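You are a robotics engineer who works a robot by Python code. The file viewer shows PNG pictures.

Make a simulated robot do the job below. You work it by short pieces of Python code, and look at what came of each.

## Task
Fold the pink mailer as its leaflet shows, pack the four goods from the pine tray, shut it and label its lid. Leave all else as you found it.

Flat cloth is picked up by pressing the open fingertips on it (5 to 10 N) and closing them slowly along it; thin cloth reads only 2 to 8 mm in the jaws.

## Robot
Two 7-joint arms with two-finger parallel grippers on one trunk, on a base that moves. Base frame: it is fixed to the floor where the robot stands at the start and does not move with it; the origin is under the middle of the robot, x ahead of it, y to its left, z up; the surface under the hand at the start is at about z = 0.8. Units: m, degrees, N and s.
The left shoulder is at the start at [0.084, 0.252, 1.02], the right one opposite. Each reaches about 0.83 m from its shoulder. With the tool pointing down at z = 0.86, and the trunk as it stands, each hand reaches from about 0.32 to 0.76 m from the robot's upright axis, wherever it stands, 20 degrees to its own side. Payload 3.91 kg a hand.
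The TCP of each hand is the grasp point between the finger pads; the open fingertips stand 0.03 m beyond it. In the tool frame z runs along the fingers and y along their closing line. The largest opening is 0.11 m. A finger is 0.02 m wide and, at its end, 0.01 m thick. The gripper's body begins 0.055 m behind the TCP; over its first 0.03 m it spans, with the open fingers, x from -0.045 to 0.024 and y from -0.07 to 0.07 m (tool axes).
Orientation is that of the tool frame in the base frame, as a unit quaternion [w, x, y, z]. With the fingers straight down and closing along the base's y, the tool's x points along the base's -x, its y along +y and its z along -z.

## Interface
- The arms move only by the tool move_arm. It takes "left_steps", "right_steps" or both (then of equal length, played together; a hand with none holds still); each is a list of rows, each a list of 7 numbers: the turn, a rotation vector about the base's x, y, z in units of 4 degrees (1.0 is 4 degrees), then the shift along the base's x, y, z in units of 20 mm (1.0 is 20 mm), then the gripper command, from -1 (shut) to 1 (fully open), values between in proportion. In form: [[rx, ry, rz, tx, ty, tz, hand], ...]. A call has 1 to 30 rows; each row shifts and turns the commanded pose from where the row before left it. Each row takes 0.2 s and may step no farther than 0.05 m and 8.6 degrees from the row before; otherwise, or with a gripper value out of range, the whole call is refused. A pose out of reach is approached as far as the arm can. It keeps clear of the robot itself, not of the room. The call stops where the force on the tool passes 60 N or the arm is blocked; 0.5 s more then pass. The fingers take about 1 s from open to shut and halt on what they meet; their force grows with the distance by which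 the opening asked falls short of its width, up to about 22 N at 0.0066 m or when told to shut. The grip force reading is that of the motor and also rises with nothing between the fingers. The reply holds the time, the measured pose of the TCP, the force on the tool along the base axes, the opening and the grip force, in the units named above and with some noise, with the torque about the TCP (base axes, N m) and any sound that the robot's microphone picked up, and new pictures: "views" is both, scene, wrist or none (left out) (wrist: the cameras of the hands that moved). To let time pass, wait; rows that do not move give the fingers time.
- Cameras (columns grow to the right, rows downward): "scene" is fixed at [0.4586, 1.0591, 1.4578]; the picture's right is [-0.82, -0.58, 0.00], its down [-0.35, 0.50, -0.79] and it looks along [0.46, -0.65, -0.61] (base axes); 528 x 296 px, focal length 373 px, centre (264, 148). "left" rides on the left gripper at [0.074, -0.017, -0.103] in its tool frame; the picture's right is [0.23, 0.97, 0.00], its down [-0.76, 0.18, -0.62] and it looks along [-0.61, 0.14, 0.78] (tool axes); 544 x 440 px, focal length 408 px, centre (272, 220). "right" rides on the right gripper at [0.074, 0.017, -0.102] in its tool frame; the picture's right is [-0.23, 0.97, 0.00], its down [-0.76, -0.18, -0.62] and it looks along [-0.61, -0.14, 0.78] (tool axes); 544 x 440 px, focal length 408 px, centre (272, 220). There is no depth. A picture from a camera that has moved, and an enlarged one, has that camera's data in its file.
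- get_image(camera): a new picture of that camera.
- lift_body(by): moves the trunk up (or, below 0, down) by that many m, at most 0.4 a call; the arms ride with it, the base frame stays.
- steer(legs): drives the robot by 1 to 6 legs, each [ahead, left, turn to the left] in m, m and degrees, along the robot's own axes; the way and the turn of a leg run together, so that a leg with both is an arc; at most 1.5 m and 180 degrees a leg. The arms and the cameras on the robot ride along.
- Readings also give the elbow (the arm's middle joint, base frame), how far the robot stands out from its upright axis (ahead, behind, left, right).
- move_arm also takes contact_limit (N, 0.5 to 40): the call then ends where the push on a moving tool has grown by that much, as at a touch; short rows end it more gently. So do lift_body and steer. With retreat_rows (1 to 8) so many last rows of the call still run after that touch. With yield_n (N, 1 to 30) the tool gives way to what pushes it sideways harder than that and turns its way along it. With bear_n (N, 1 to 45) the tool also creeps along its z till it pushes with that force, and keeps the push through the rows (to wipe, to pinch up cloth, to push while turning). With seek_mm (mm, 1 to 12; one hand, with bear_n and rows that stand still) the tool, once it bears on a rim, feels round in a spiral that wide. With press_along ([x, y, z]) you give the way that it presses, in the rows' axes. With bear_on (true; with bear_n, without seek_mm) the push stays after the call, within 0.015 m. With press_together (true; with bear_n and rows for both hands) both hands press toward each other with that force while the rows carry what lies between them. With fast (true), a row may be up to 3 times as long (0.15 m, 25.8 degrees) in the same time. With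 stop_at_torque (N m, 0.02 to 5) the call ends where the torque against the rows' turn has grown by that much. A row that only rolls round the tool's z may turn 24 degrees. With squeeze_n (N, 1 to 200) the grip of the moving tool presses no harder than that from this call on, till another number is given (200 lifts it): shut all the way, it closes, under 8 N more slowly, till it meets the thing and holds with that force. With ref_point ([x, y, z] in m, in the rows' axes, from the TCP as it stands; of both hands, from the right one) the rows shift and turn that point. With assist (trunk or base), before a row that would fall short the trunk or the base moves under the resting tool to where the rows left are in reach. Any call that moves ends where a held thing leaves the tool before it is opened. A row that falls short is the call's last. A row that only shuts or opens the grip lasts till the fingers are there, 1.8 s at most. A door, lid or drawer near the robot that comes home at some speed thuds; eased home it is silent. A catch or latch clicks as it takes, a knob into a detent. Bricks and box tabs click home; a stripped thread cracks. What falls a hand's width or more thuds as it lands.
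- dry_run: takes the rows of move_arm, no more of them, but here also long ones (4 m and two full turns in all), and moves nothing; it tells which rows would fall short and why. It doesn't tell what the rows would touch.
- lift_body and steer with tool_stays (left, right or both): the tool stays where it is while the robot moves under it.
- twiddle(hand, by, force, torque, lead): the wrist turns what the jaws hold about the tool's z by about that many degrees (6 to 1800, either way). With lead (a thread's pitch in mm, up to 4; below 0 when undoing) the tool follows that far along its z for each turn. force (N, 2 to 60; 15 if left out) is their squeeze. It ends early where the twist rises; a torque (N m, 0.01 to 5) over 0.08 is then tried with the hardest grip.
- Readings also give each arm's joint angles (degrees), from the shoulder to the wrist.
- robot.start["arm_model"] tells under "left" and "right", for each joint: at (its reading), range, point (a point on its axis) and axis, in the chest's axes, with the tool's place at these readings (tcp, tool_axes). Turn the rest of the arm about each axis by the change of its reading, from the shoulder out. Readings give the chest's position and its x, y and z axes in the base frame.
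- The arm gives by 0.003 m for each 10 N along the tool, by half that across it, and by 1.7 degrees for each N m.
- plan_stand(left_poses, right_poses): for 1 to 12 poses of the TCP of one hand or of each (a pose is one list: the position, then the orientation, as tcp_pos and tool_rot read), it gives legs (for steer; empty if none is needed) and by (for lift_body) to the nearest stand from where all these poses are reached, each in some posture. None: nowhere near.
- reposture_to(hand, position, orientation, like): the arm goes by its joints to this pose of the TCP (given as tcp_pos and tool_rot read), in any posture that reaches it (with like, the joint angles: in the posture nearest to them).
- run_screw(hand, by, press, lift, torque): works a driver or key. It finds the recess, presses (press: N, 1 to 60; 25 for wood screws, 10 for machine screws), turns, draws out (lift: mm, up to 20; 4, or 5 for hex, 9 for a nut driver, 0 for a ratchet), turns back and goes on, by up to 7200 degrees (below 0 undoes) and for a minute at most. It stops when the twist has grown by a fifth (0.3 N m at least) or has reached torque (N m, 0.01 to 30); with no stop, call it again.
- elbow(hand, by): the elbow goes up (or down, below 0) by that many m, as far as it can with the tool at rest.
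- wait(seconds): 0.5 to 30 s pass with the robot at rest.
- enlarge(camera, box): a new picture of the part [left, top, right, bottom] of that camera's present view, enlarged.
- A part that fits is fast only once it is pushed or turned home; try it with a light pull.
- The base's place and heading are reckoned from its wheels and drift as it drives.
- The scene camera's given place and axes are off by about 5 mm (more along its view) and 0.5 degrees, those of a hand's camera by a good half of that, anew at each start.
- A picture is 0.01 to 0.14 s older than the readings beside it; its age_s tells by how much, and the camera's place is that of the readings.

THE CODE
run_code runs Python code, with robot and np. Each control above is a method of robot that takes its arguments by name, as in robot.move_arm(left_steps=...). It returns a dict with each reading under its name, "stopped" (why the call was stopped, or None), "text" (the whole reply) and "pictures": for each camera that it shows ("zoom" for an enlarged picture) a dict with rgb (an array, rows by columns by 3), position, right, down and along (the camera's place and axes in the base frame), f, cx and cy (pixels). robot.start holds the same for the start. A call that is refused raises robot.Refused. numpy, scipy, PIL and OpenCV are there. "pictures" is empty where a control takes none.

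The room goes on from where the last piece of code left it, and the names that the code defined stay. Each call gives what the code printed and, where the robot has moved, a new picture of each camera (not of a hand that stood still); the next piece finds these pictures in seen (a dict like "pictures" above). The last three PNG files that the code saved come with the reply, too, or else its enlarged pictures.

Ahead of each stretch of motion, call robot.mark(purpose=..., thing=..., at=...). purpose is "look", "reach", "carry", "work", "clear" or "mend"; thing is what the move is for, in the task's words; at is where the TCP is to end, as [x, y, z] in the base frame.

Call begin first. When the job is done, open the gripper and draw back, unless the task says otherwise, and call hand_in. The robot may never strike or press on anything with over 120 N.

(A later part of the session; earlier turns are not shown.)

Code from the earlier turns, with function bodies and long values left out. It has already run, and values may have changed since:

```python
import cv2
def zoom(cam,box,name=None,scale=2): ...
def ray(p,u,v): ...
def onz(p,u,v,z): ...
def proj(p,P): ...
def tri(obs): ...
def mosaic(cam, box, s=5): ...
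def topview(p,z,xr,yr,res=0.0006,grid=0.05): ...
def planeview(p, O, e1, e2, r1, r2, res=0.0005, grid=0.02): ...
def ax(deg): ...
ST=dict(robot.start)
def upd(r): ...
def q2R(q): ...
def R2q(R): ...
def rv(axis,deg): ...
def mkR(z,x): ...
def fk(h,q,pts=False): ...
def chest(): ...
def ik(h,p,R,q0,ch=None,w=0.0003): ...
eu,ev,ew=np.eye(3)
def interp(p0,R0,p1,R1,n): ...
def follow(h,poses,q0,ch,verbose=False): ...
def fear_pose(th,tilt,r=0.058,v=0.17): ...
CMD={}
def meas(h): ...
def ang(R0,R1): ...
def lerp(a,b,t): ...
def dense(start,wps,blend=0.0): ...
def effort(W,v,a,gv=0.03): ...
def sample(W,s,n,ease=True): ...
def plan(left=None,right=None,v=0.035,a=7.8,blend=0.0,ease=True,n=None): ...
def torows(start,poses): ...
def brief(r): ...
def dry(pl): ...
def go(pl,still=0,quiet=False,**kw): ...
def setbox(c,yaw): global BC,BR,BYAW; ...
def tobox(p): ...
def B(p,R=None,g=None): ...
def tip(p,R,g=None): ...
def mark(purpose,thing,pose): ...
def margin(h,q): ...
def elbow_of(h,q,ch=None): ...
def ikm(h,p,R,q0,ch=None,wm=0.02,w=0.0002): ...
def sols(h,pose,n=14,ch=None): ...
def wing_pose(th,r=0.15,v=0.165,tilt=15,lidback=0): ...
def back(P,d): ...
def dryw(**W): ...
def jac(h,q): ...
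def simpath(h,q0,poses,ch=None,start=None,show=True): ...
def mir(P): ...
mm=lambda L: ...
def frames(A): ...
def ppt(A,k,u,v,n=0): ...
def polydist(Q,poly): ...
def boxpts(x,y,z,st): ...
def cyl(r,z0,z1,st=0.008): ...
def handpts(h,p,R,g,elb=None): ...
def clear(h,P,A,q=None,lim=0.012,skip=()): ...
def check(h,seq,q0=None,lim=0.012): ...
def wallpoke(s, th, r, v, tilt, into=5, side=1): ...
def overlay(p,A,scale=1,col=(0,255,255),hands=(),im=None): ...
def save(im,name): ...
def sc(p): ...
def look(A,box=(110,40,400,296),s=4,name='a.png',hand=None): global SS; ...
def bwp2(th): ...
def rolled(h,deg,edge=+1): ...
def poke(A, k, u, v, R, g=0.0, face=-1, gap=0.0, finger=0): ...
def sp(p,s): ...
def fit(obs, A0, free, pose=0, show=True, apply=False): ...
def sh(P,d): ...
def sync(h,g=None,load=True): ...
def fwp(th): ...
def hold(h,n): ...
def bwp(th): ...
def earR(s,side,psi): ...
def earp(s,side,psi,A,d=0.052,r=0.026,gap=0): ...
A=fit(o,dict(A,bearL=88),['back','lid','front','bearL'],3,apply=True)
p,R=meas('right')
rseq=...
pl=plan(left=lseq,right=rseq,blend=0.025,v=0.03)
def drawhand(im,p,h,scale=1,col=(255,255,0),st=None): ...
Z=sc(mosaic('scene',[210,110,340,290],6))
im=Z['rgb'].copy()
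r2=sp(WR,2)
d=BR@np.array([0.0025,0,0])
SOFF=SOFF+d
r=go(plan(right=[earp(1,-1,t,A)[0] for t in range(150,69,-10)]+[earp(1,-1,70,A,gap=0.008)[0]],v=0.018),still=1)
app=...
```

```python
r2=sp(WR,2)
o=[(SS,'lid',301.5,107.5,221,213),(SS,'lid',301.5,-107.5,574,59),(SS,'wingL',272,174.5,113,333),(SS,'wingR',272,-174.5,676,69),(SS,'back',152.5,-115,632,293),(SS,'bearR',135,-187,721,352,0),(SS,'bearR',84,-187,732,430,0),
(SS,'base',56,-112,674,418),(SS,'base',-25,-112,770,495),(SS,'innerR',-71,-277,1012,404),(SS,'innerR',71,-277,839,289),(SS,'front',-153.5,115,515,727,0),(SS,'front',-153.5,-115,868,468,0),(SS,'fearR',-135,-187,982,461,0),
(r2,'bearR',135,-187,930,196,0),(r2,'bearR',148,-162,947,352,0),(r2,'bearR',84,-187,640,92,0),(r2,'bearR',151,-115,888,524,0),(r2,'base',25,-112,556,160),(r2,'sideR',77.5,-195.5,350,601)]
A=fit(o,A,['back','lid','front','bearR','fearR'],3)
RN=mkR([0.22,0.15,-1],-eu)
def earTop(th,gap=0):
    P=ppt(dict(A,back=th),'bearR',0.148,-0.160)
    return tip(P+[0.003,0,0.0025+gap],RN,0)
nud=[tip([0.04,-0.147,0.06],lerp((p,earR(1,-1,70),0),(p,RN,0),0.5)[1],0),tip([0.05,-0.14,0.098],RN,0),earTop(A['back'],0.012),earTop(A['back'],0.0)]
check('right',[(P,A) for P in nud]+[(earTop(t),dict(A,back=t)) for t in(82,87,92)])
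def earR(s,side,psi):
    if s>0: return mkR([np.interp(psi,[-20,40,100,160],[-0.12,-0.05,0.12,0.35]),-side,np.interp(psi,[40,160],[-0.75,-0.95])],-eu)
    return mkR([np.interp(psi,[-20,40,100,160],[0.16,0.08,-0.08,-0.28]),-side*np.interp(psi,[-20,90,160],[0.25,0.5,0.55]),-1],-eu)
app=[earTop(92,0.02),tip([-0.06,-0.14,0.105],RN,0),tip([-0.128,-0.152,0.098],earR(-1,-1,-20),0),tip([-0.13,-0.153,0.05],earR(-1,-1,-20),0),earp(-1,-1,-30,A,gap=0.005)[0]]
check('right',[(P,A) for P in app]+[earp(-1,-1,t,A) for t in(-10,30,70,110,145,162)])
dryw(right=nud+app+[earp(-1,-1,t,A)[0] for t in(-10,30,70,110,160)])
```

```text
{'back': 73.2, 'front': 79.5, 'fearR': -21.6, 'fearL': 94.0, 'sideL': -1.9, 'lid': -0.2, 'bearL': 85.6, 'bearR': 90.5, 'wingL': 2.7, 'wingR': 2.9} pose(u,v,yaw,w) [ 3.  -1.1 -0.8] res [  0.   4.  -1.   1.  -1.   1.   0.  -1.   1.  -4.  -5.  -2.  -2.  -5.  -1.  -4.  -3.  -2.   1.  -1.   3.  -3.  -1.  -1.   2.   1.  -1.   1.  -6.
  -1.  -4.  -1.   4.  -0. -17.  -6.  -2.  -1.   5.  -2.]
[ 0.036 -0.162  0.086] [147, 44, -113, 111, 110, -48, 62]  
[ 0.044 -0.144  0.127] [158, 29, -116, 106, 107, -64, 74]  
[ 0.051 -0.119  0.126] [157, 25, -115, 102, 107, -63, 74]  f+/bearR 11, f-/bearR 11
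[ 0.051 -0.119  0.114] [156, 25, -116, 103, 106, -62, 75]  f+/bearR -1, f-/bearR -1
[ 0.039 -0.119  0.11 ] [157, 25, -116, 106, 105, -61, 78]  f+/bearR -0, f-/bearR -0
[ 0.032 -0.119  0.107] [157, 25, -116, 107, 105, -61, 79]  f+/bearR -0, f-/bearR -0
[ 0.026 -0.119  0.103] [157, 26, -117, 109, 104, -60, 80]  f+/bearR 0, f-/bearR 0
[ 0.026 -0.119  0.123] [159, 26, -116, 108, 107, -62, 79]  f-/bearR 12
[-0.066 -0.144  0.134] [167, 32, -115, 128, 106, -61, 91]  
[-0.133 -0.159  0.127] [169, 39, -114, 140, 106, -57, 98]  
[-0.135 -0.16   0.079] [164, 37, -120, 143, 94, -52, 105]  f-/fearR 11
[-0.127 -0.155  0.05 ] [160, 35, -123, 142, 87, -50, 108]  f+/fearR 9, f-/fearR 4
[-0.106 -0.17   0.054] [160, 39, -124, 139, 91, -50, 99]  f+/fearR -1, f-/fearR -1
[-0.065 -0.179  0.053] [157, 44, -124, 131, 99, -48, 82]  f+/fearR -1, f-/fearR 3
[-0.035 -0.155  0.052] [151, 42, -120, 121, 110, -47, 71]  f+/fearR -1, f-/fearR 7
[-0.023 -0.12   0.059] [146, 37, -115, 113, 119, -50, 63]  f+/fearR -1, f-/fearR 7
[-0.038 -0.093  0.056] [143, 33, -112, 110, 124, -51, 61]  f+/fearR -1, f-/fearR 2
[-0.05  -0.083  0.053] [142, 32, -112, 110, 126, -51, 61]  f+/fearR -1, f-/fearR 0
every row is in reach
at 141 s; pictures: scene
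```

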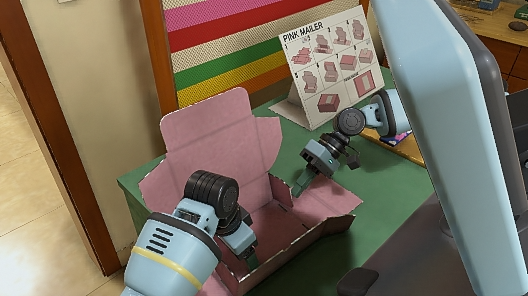

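```python
A.update(back=75,front=82,lid=0)
nud=[tip([0.04,-0.147,0.06],lerp((p,earR(1,-1,70),0),(p,RN,0),0.5)[1],0),tip([0.05,-0.14,0.098],RN,0),earTop(75,0.012),earTop(75,0.002)]
mark('work','back wall of the pink mailer',earTop(92))
go(plan(right=nud,blend=0.015,v=0.025),quiet=True)
r=go(plan(right=[earTop(t,-0.0005) for t in(76,80,84,88,91)],v=0.005),still=4)
look(dict(A,back=91),box=(110,40,400,296),s=3,name='c.png')
mark('reach','right front ear of the pink mailer',app[-1])
r=go(plan(right=[earTop(88,0.01),earTop(88,0.025)]+app[1:],blend=0.015,v=0.03),still=1)
look(dict(A,back=84),box=(110,40,400,296),s=4,hand=['right'])
```

```text
t=145.2 stopped=None
 l p=[-0.0041  0.0519  0.0334] F=[-0.9  1.6 20.7] T=[ 0.09  0.12 -0.02] open=0.0787 grip=0.1 q=[105, 33, -66, 108, 84, -94, -22]
 r p=[ 0.0292 -0.1189  0.1049] F=[-0.9 -0.8  0.6] T=[-0.02  0.03  0.01] open=0.0000 grip=16.9 q=[152, 27, -111, 108, 101, -66, 81]
 right joints allow a turn about the tool's z of: [100.0, -250.0]
  err right [ 2.2 -0.5  1.7] 0.1
t=148.4 stopped=None
 l p=[-0.0041  0.0519  0.0334] F=[-0.6  0.6 20.1] T=[ 0.13  0.11 -0.03] open=0.0787 grip=0.1 q=[105, 33, -65, 108, 84, -95, -22]
 r p=[-0.1247 -0.1542  0.0526] F=[-0.9  0.6 -0.6] T=[ 0.03 -0.04 -0.01] open=0.0000 grip=17.2 q=[142, 41, -103, 141, 85, -68, 106]
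 right joints allow a turn about the tool's z of: [60.0, -280.0]
  err right [2.5 0.5 2.4] 0.5
at 148 s; pictures: scene, right, c.png, a.png, b.png
```

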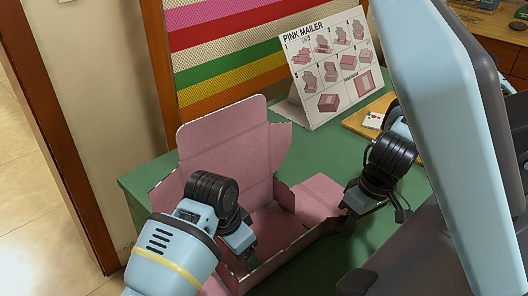

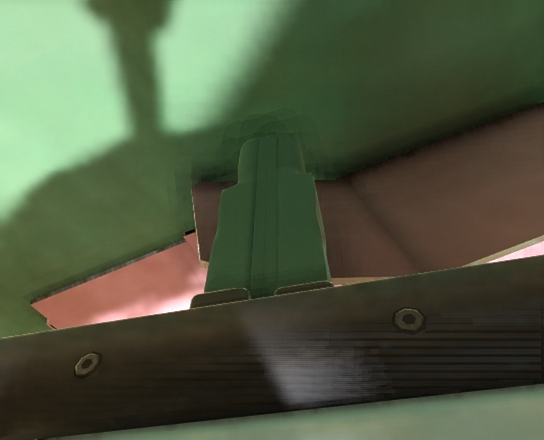

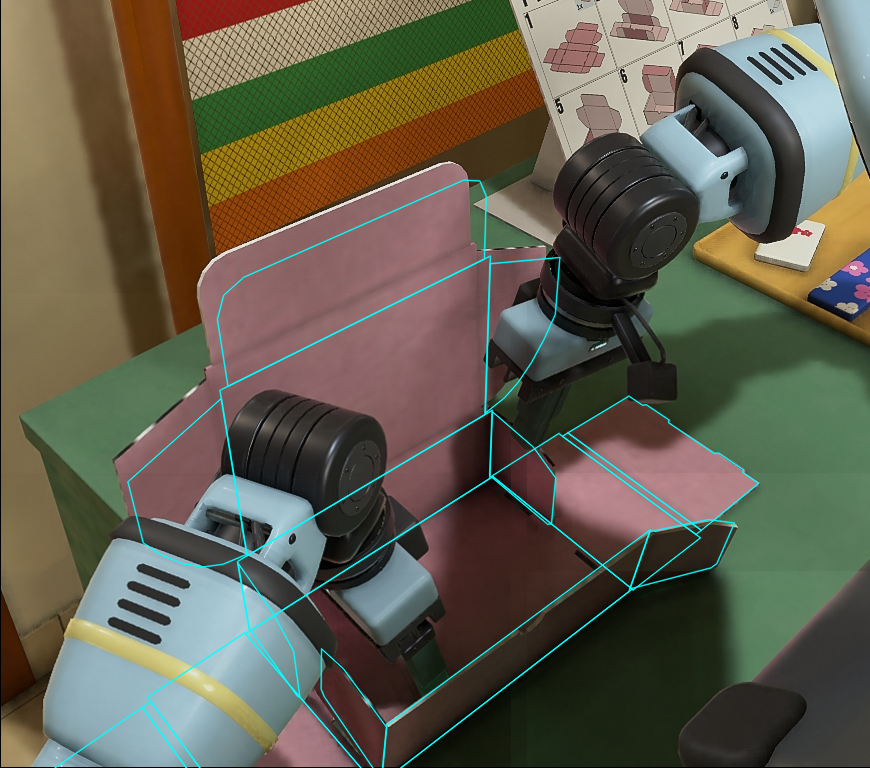

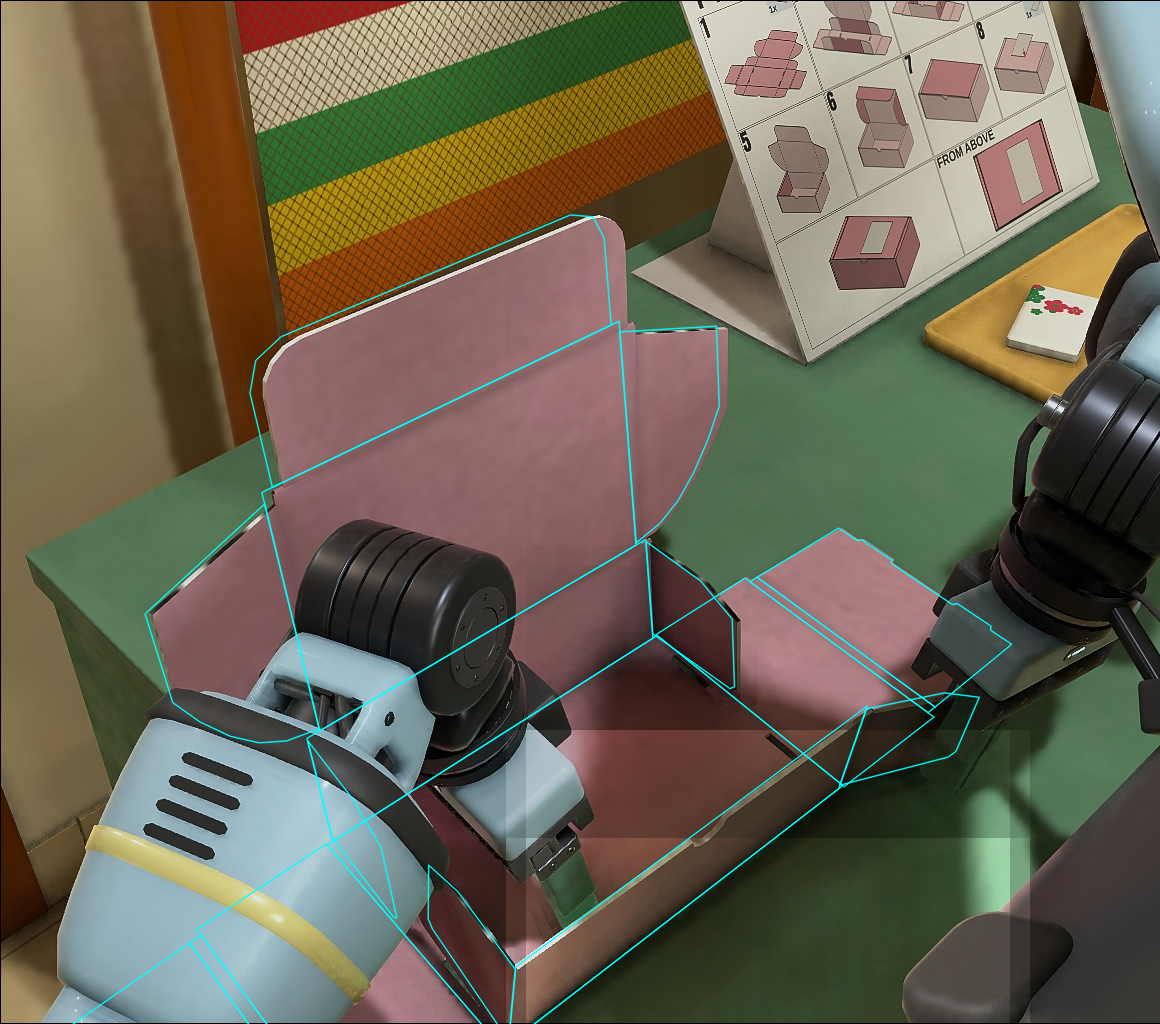

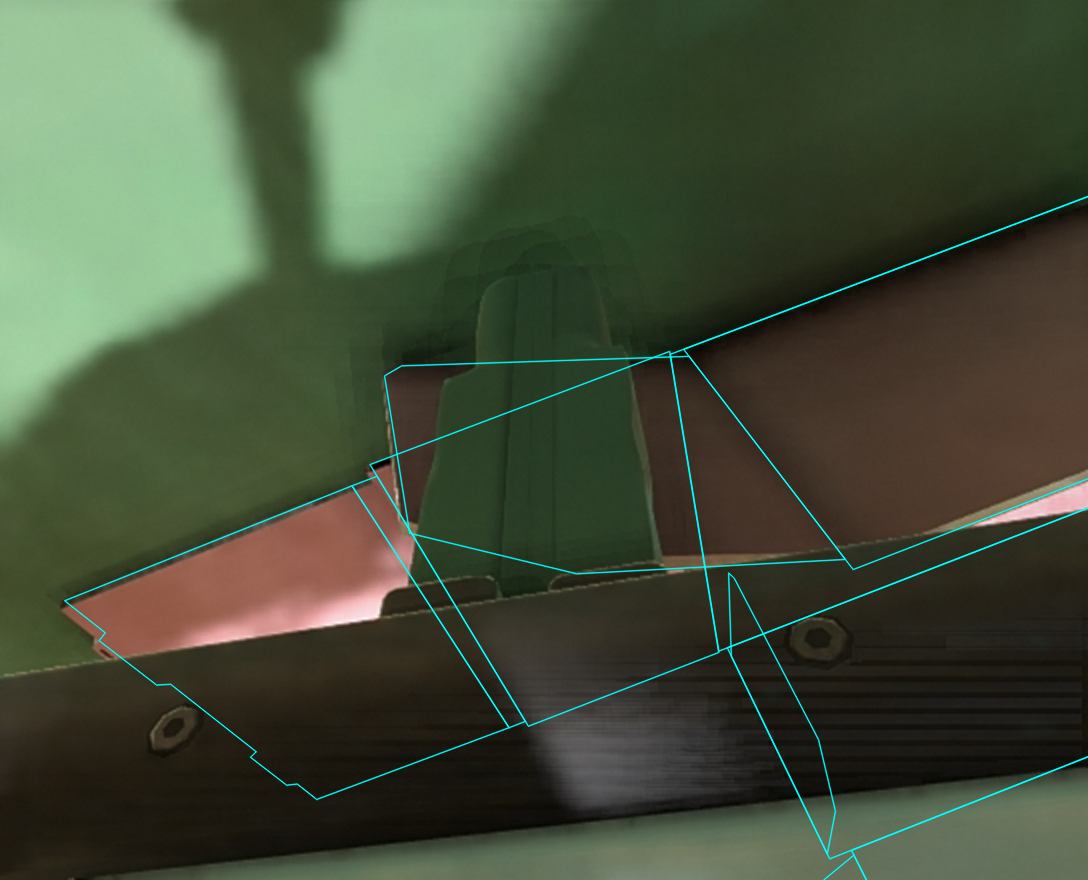

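```python
A.update(back=86,bearR=88)
sync('right')
mark('work','right front ear of the pink mailer',earp(-1,-1,161,A)[0])
r=go(plan(right=[earp(-1,-1,t,A)[0] for t in range(-20,151,10)],v=0.014),still=1)
assert np.linalg.norm(r['right_force'])<6
r=go(plan(right=[earp(-1,-1,t,A)[0] for t in (156,161)],v=0.006),still=10)
r=go(plan(right=[earp(-1,-1,t,A)[0] for t in range(150,69,-10)]+[earp(-1,-1,70,A,gap=0.008)[0]],v=0.018),still=1)
A['fearR']=90
look(A,box=(110,100,400,296),s=4,hand=['right'])
```

```text
t=152.3 stopped=None
 l p=[-0.0041  0.0519  0.0334] F=[-1.2  0.8 19.7] T=[ 0.06  0.13 -0.03] open=0.0787 grip=0.1 q=[105, 33, -66, 108, 84, -94, -23]
 r p=[-0.0402 -0.0901  0.0516] F=[1.1 0.4 0. ] T=[-0.01 -0.    0.03] open=0.0000 grip=17.1 q=[130, 35, -97, 110, 113, -61, 67]
 right joints allow a turn about the tool's z of: [140.0, -240.0]
  err right [-0.3  0.6 -2. ] 0.4
t=154.8 stopped=None
 l p=[-0.004   0.0518  0.0334] F=[-2.1  0.6 18.9] T=[ 0.08  0.18 -0.04] open=0.0787 grip=0.0 q=[105, 33, -66, 108, 84, -94, -23]
 r p=[-0.048  -0.0839  0.0521] F=[0.6 0.1 0.6] T=[-0.04 -0.01  0.01] open=0.0000 grip=17.0 q=[129, 34, -97, 110, 114, -61, 67]
 right joints allow a turn about the tool's z of: [140.0, -240.0]
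  err right [-0.4  0.7 -0.3] 0.7
t=156.6 stopped=None
 l p=[-0.004   0.0518  0.0334] F=[-1.   0.2 20.7] T=[0.08 0.11 0.01] open=0.0787 grip=0.0 q=[105, 33, -65, 108, 84, -95, -22]
 r p=[-0.0392 -0.1613  0.0515] F=[0. 0. 0.] T=[ 0.03 -0.04  0.03] open=0.0000 grip=17.5 q=[135, 47, -101, 122, 101, -60, 74]
 right joints allow a turn about the tool's z of: [100.0, -240.0]
  err right [-0.8  1.6 -0.2] 0.3
at 157 s; pictures: scene, right, a.png, b.png
```

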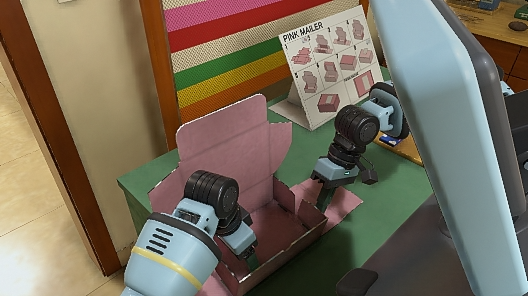

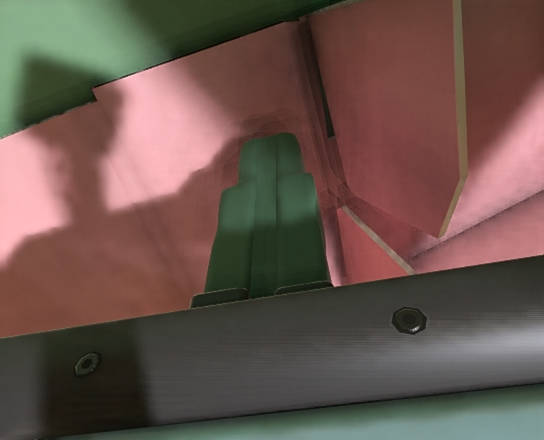

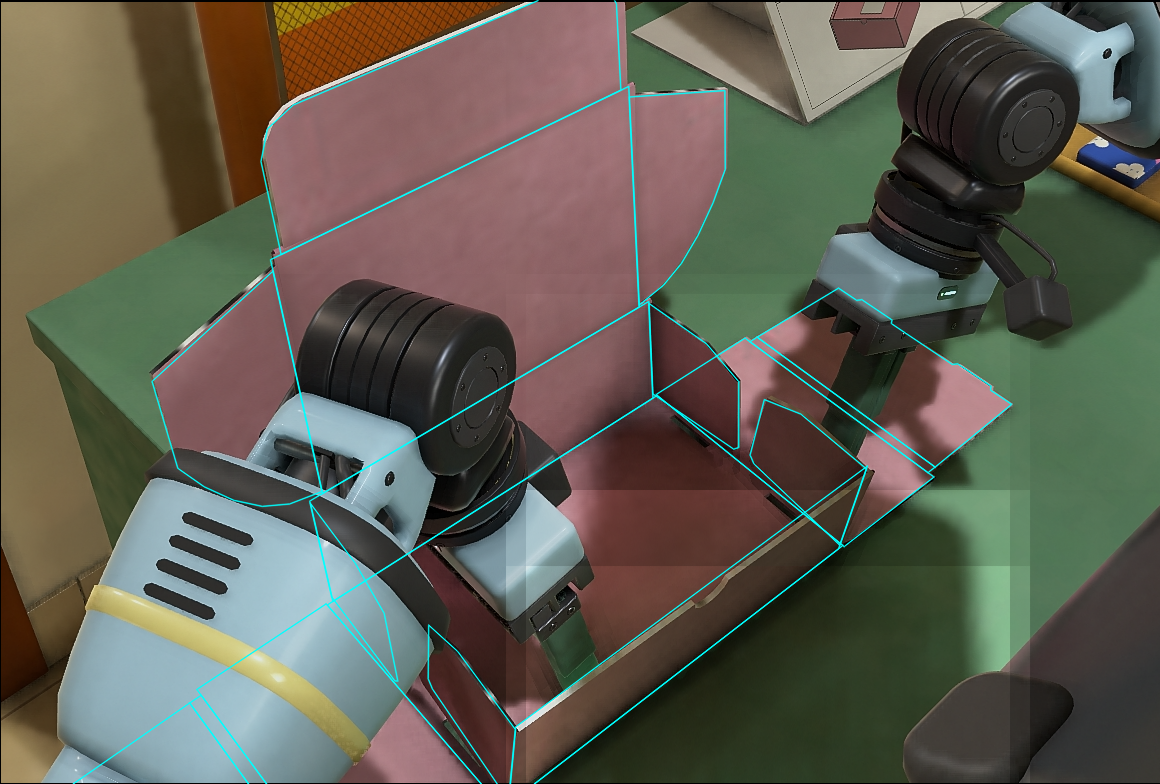

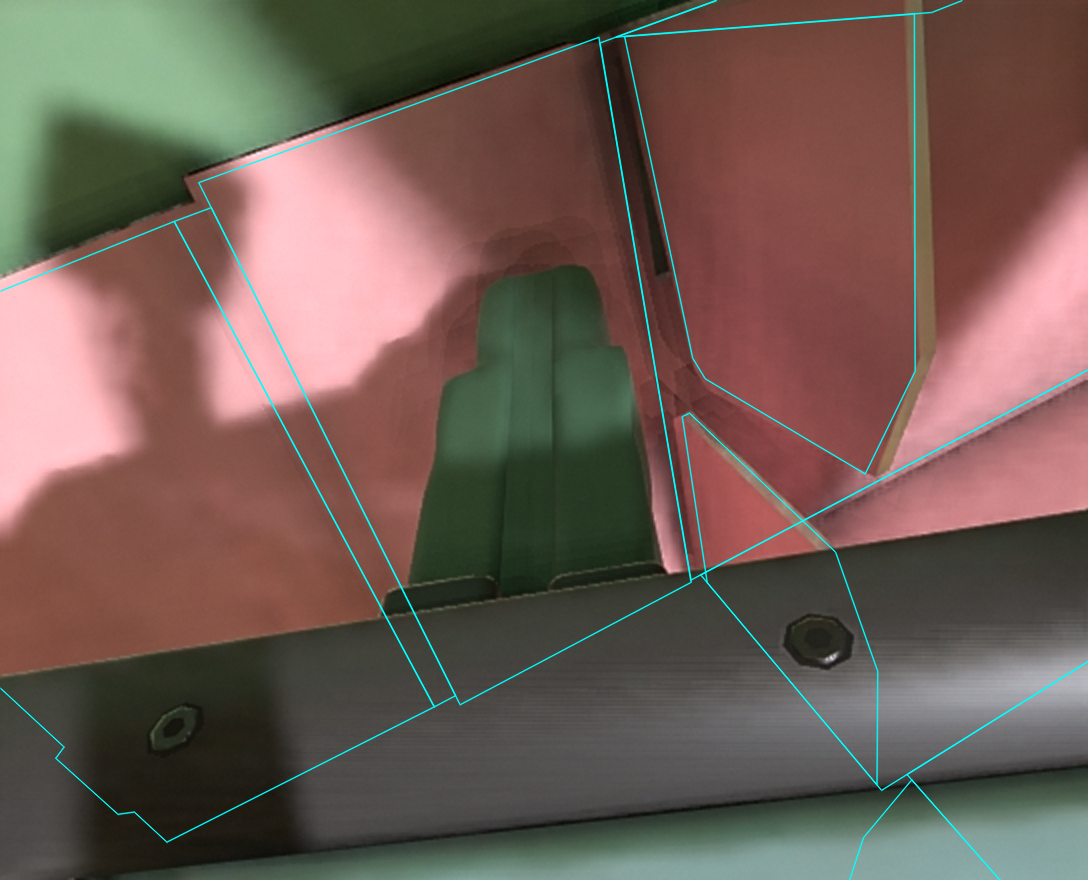

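```python
A.update(front=80)
RN2=mkR([0.0,0.12,-1],-eu)
def fearTop(th,gap=0):
    P=ppt(dict(A,front=th),'fearR',-0.148,-0.160)
    return tip(P+[0,0,0.001+gap],RN2,0)
nud=[tip([-0.04,-0.148,0.07],lerp((p,earR(-1,-1,70),0),(p,RN2,0),0.6)[1],0),tip([-0.043,-0.138,0.097],RN2,0),fearTop(80,0.012),fearTop(80,0.002)]
RV=mkR([0,0.03,-1],-eu)
out=[fearTop(88,0.012),tip([-0.025,-0.15,0.095],RN2,0),tip([0,-0.27,0.05],RV,0),tip([0,-0.296,0.02],RV,0),tip([0,-0.296,0.004],RV,0)]
check('right',[(P,A) for P in nud]+[(fearTop(t),dict(A,front=t)) for t in(85,91)]+[(P,dict(A,front=88)) for P in out])
mark('work','front wall of the pink mailer',fearTop(91))
go(plan(right=nud,blend=0.015,v=0.025),quiet=True)
r=go(plan(right=[fearTop(t,-0.001) for t in(81,84,88,92)],v=0.005),still=3)
mark('reach','right side wall of the pink mailer',out[-1])
r=go(plan(right=out,blend=0.02,v=0.03),still=1)
A['front']=86
look(A,box=(110,100,400,296),s=4,hand=['right'])
```

```text
[-0.04  -0.155  0.099] [143, 40, -99, 119, 106, -72, 79]  
[-0.043 -0.142  0.127] [148, 34, -99, 115, 110, -79, 82]  
[-0.045 -0.119  0.123] [147, 30, -99, 113, 110, -78, 84]  f+/fearR 11, f-/fearR 11
[-0.045 -0.119  0.113] [146, 30, -100, 114, 109, -77, 84]  f+/fearR 1, f-/fearR 1
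[-0.038 -0.119  0.107] [146, 30, -100, 113, 108, -77, 83]  f+/fearR -1, f-/fearR -1
[-0.03  -0.119  0.103] [145, 29, -100, 111, 107, -77, 82]  f+/fearR -1, f-/fearR -1
[-0.034 -0.119  0.117] [146, 29, -99, 111, 109, -78, 82]  f+/fearR 11, f-/fearR 11
[-0.025 -0.154  0.125] [147, 35, -99, 112, 110, -80, 78]  
[ 0.    -0.271  0.08 ] [145, 50, -106, 114, 103, -83, 65]  
[-0.    -0.297  0.05 ] [143, 54, -108, 115, 99, -81, 62]  
[-0.    -0.297  0.034] [141, 54, -109, 115, 97, -79, 62]  f+/innerR 8, f+/TABLE 4, f-/TABLE 4
t=159.9 stopped=None
 l p=[-0.0041  0.0519  0.0334] F=[-1.2  0.1 20.3] T=[0.05 0.13 0.  ] open=0.0787 grip=0.1 q=[105, 33, -65, 108, 84, -95, -22]
 r p=[-0.0297 -0.1182  0.1034] F=[3.8 0.2 8.5] T=[-0.03 -0.04  0.01] open=0.0000 grip=17.2 q=[145, 29, -101, 111, 107, -76, 82]
 right joints allow a turn about the tool's z of: [100.0, -250.0]
  err right [-0.6  0.6  2.2] 0.6
t=162.6 stopped=None
 l p=[-0.004   0.0518  0.0334] F=[-1.1  1.4 19.2] T=[ 0.07  0.16 -0.02] open=0.0787 grip=0.1 q=[105, 33, -66, 108, 83, -94, -23]
 r p=[-0.0017 -0.2972  0.0308] F=[-1.1  0.3  0.3] T=[-0.    0.02  0.01] open=0.0000 grip=17.5 q=[140, 53, -109, 115, 96, -79, 62]
 right joints allow a turn about the tool's z of: [110.0, -230.0]
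  err right [-1.7  0.1 -3.2] 0.6
at 163 s; pictures: scene, right, a.png, b.png
```

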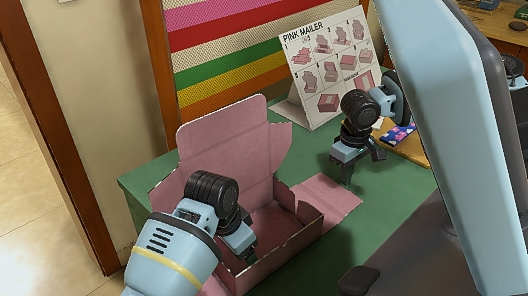

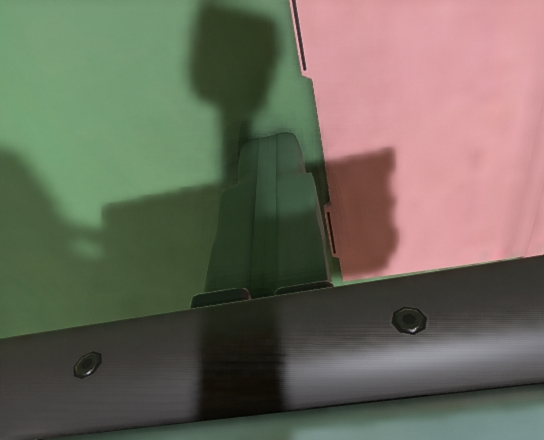

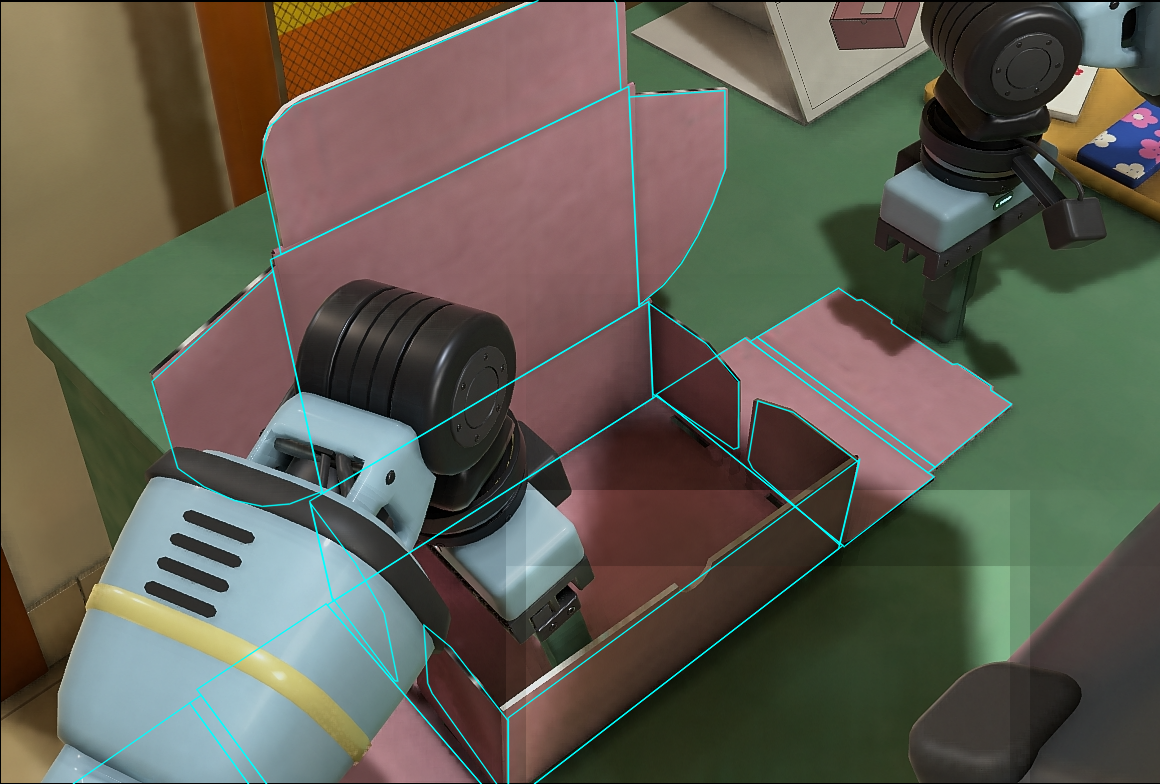

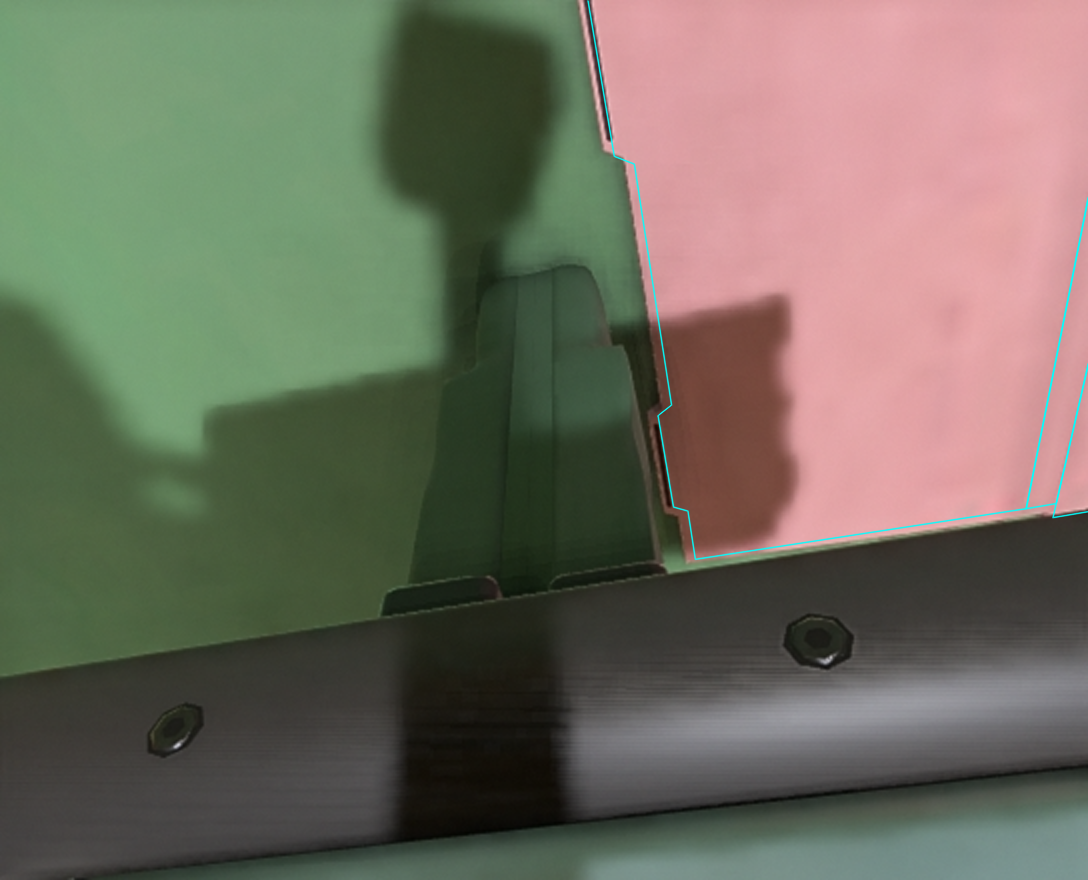

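```python
A['front']=88.5
sync('right');p,R,g=CMD['right']
r=go(plan(right=[(p-[0,0,0.004],R,0)],v=0.0012),contact_limit=1.5)
sync('right');p,R,g=CMD['right'];pm=meas('right')[0]
p=np.r_[p[:2],pm[2]+0.0002]
r=go(plan(right=[(p+BR@np.array([0,0.004,0]),R,0),(p+BR@np.array([0,0.012,0]),R,0)],v=0.0018),still=2,contact_limit=3.5)
zoom('right',[200,80,380,220],'a.png')
```

```text
t=164.1 stopped=stopped in row 5 (right hand): the force on the tool changed by as much as was asked; the commanded pose now lies on the row's line, as far along as the tool got
 l p=[-0.004   0.0518  0.0334] F=[-1.7  0.4 20. ] T=[ 0.07  0.16 -0.01] open=0.0787 grip=0.0 q=[105, 33, -66, 108, 83, -94, -23]
 r p=[ 0.0001 -0.297   0.0292] F=[-0.7  0.8  0.9] T=[ 0.01  0.01 -0.02] open=0.0000 grip=17.3 q=[139, 53, -109, 115, 96, -79, 62]
 right joints allow a turn about the tool's z of: [110.0, -230.0] | stopped in row 5 (right hand): the force on the tool changed by as much as was asked; the commanded pose now lies on the row's line, as far along as the tool got
  err right [ 1.8 -0.3  2.4] 0.1
t=166.4 stopped=stopped in row 9 (right hand): the force on the tool changed by as much as was asked; the commanded pose now lies on the row's line, as far along as the tool got
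 l p=[-0.004   0.0518  0.0334] F=[-0.3  1.1 19.9] T=[0.08 0.18 0.02] open=0.0787 grip=0.1 q=[105, 33, -66, 108, 83, -94, -23]
 r p=[-0.0012 -0.2892  0.0293] F=[ 0. -1.  0.] T=[-0.02  0.03 -0.02] open=0.0000 grip=17.5 q=[139, 52, -108, 115, 96, -79, 63]
 right joints allow a turn about the tool's z of: [110.0, -230.0] | stopped in row 9 (right hand): the force on the tool changed by as much as was asked; the commanded pose now lies on the row's line, as far along as the tool got
  err right [-2.3 -3.7 -0.1] 0.2
at 166 s; pictures: scene, right, a.png
```

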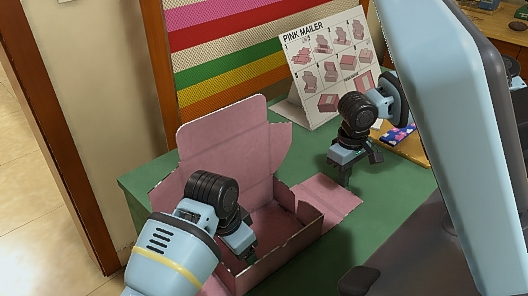

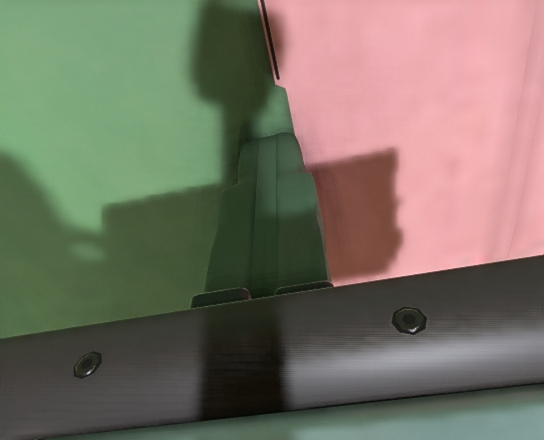

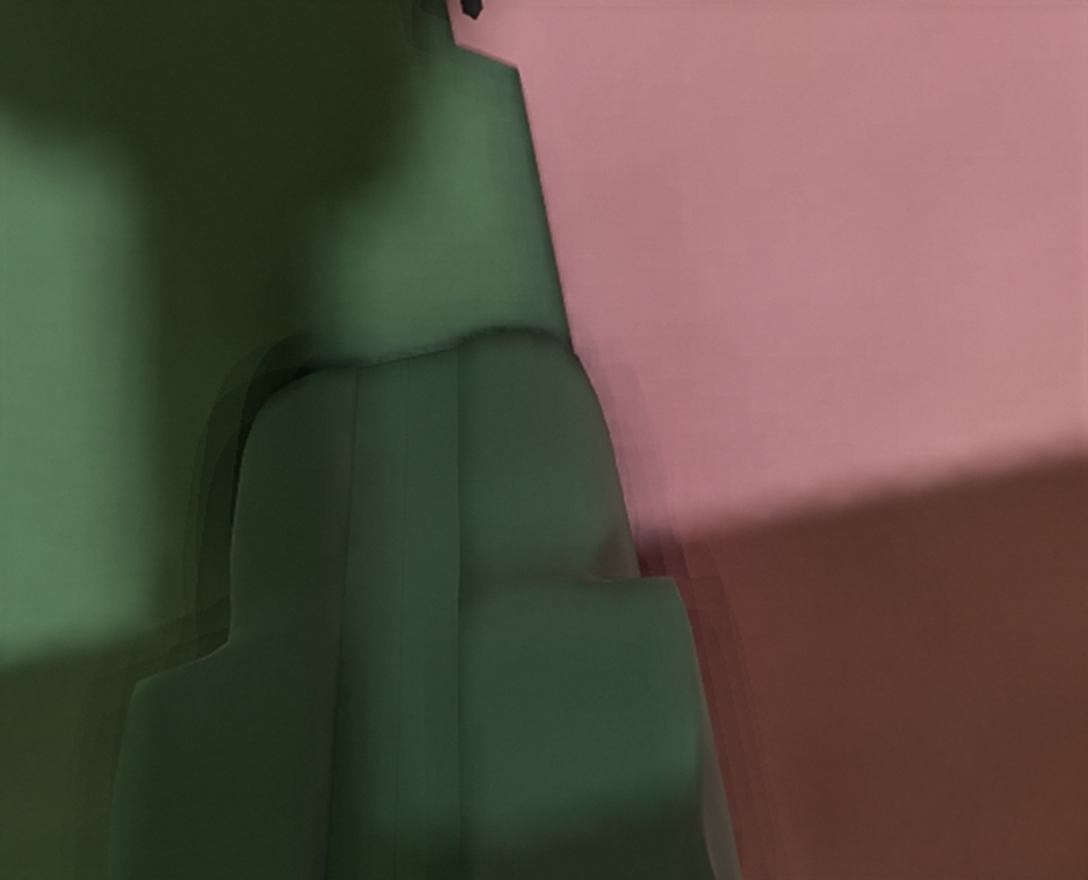

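```python
sync('right');p0,R0r,g=CMD['right'];pb=tobox(p0)
def liftp(phi):
    Rr=0.159-np.interp(phi,[0,2,8,15,30,45],[0.002,0.0025,0.0035,0.005,0.008,0.011]);t=np.radians(phi)
    return (BC+BR@(pb+[0,0.159-Rr*np.cos(t),Rr*np.sin(t)]),R0r,0)
mark('work','right side wall of the pink mailer',liftp(38))
wp=[liftp(0),liftp(0)]+[liftp(t) for t in(0.7,2,4,6.5,9,12,15)]
r=go({'right':wp},still=2)
look(dict(A,sideR=12,spineR=4,innerR=4),box=(110,100,400,296),s=4,hand=['right'])
```

```text
t=168.7 stopped=None
 l p=[-0.0039  0.0519  0.0334] F=[ 0.4  1.3 20.1] T=[0.11 0.16 0.01] open=0.0787 grip=0.1 q=[105, 33, -66, 108, 83, -94, -23]
 r p=[-0.0003 -0.2791  0.068 ] F=[-1.7 -6.1  2. ] T=[-0.15 -0.01  0.02] open=0.0000 grip=17.4 q=[142, 51, -105, 114, 100, -83, 64]
 right joints allow a turn about the tool's z of: [110.0, -230.0]
  err right [ 0.8 -0.3 -1.2] 0.5
at 169 s; pictures: scene, right, a.png, b.png
```

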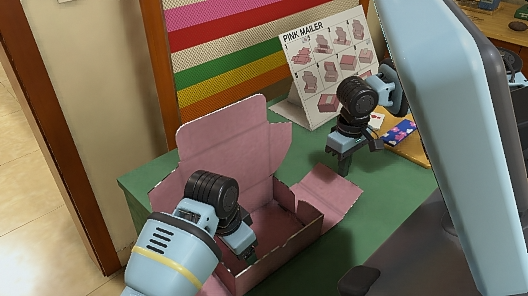

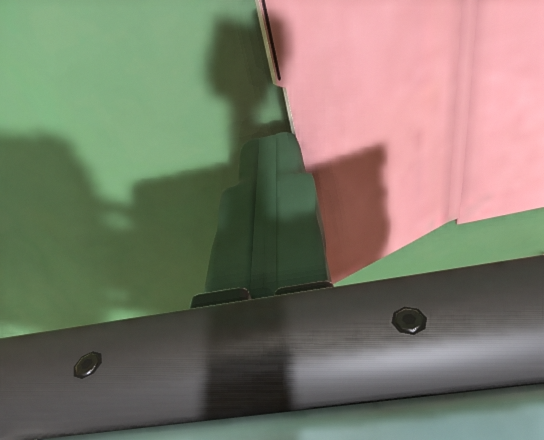

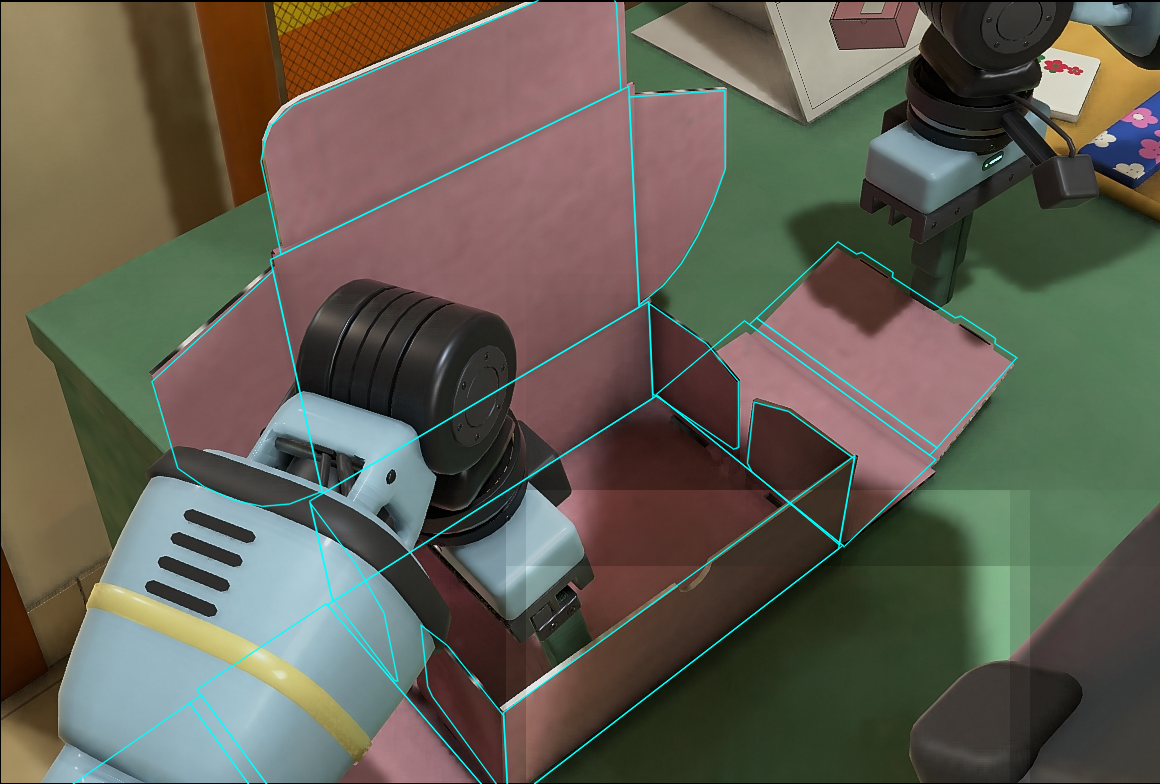

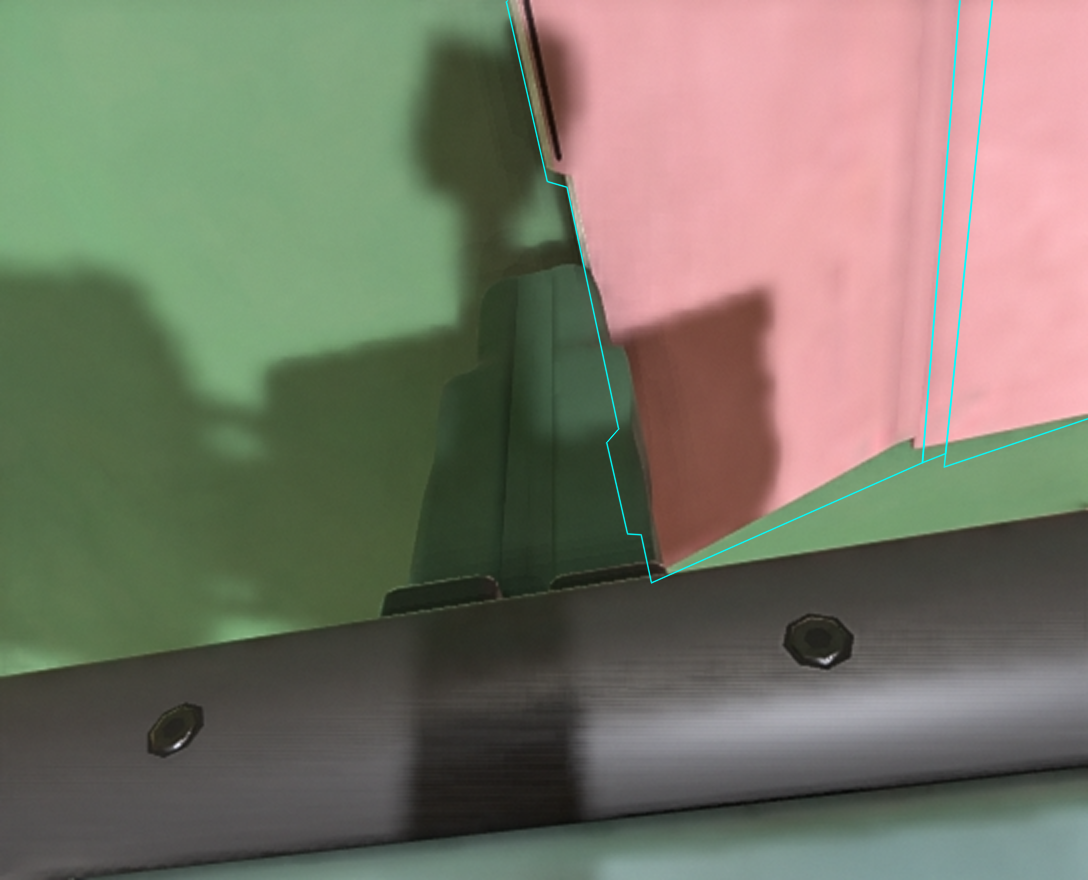

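```python
def liftp(phi):
    Rr=0.159-np.interp(phi,[0,2,8,15,30,50],[0.002,0.0025,0.0035,0.005,0.007,0.009]);t=np.radians(phi)
    return (BC+BR@(pb+[0,0.159-Rr*np.cos(t),Rr*np.sin(t)]),R0r,0)
r=go(plan(right=[liftp(t) for t in range(18,51,4)],v=0.012),still=2)
look(dict(A,sideR=33,spineR=17,innerR=17),box=(110,100,400,296),s=4,hand=['right'])
```

```text
t=171.2 stopped=None
 l p=[-0.004   0.052   0.0334] F=[-1.5  0.5 20.1] T=[0.07 0.14 0.02] open=0.0787 grip=0.1 q=[105, 33, -66, 108, 84, -94, -23]
 r p=[-0.0007 -0.2248  0.1428] F=[ 0.2  0.5 -0.3] T=[-0.03 -0.02 -0.02] open=0.0000 grip=17.0 q=[148, 42, -100, 109, 109, -89, 68]
 right joints allow a turn about the tool's z of: [110.0, -240.0]
  err right [ 0.9  1.7 -1.4] 0.2
at 171 s; pictures: scene, right, a.png, b.png
```

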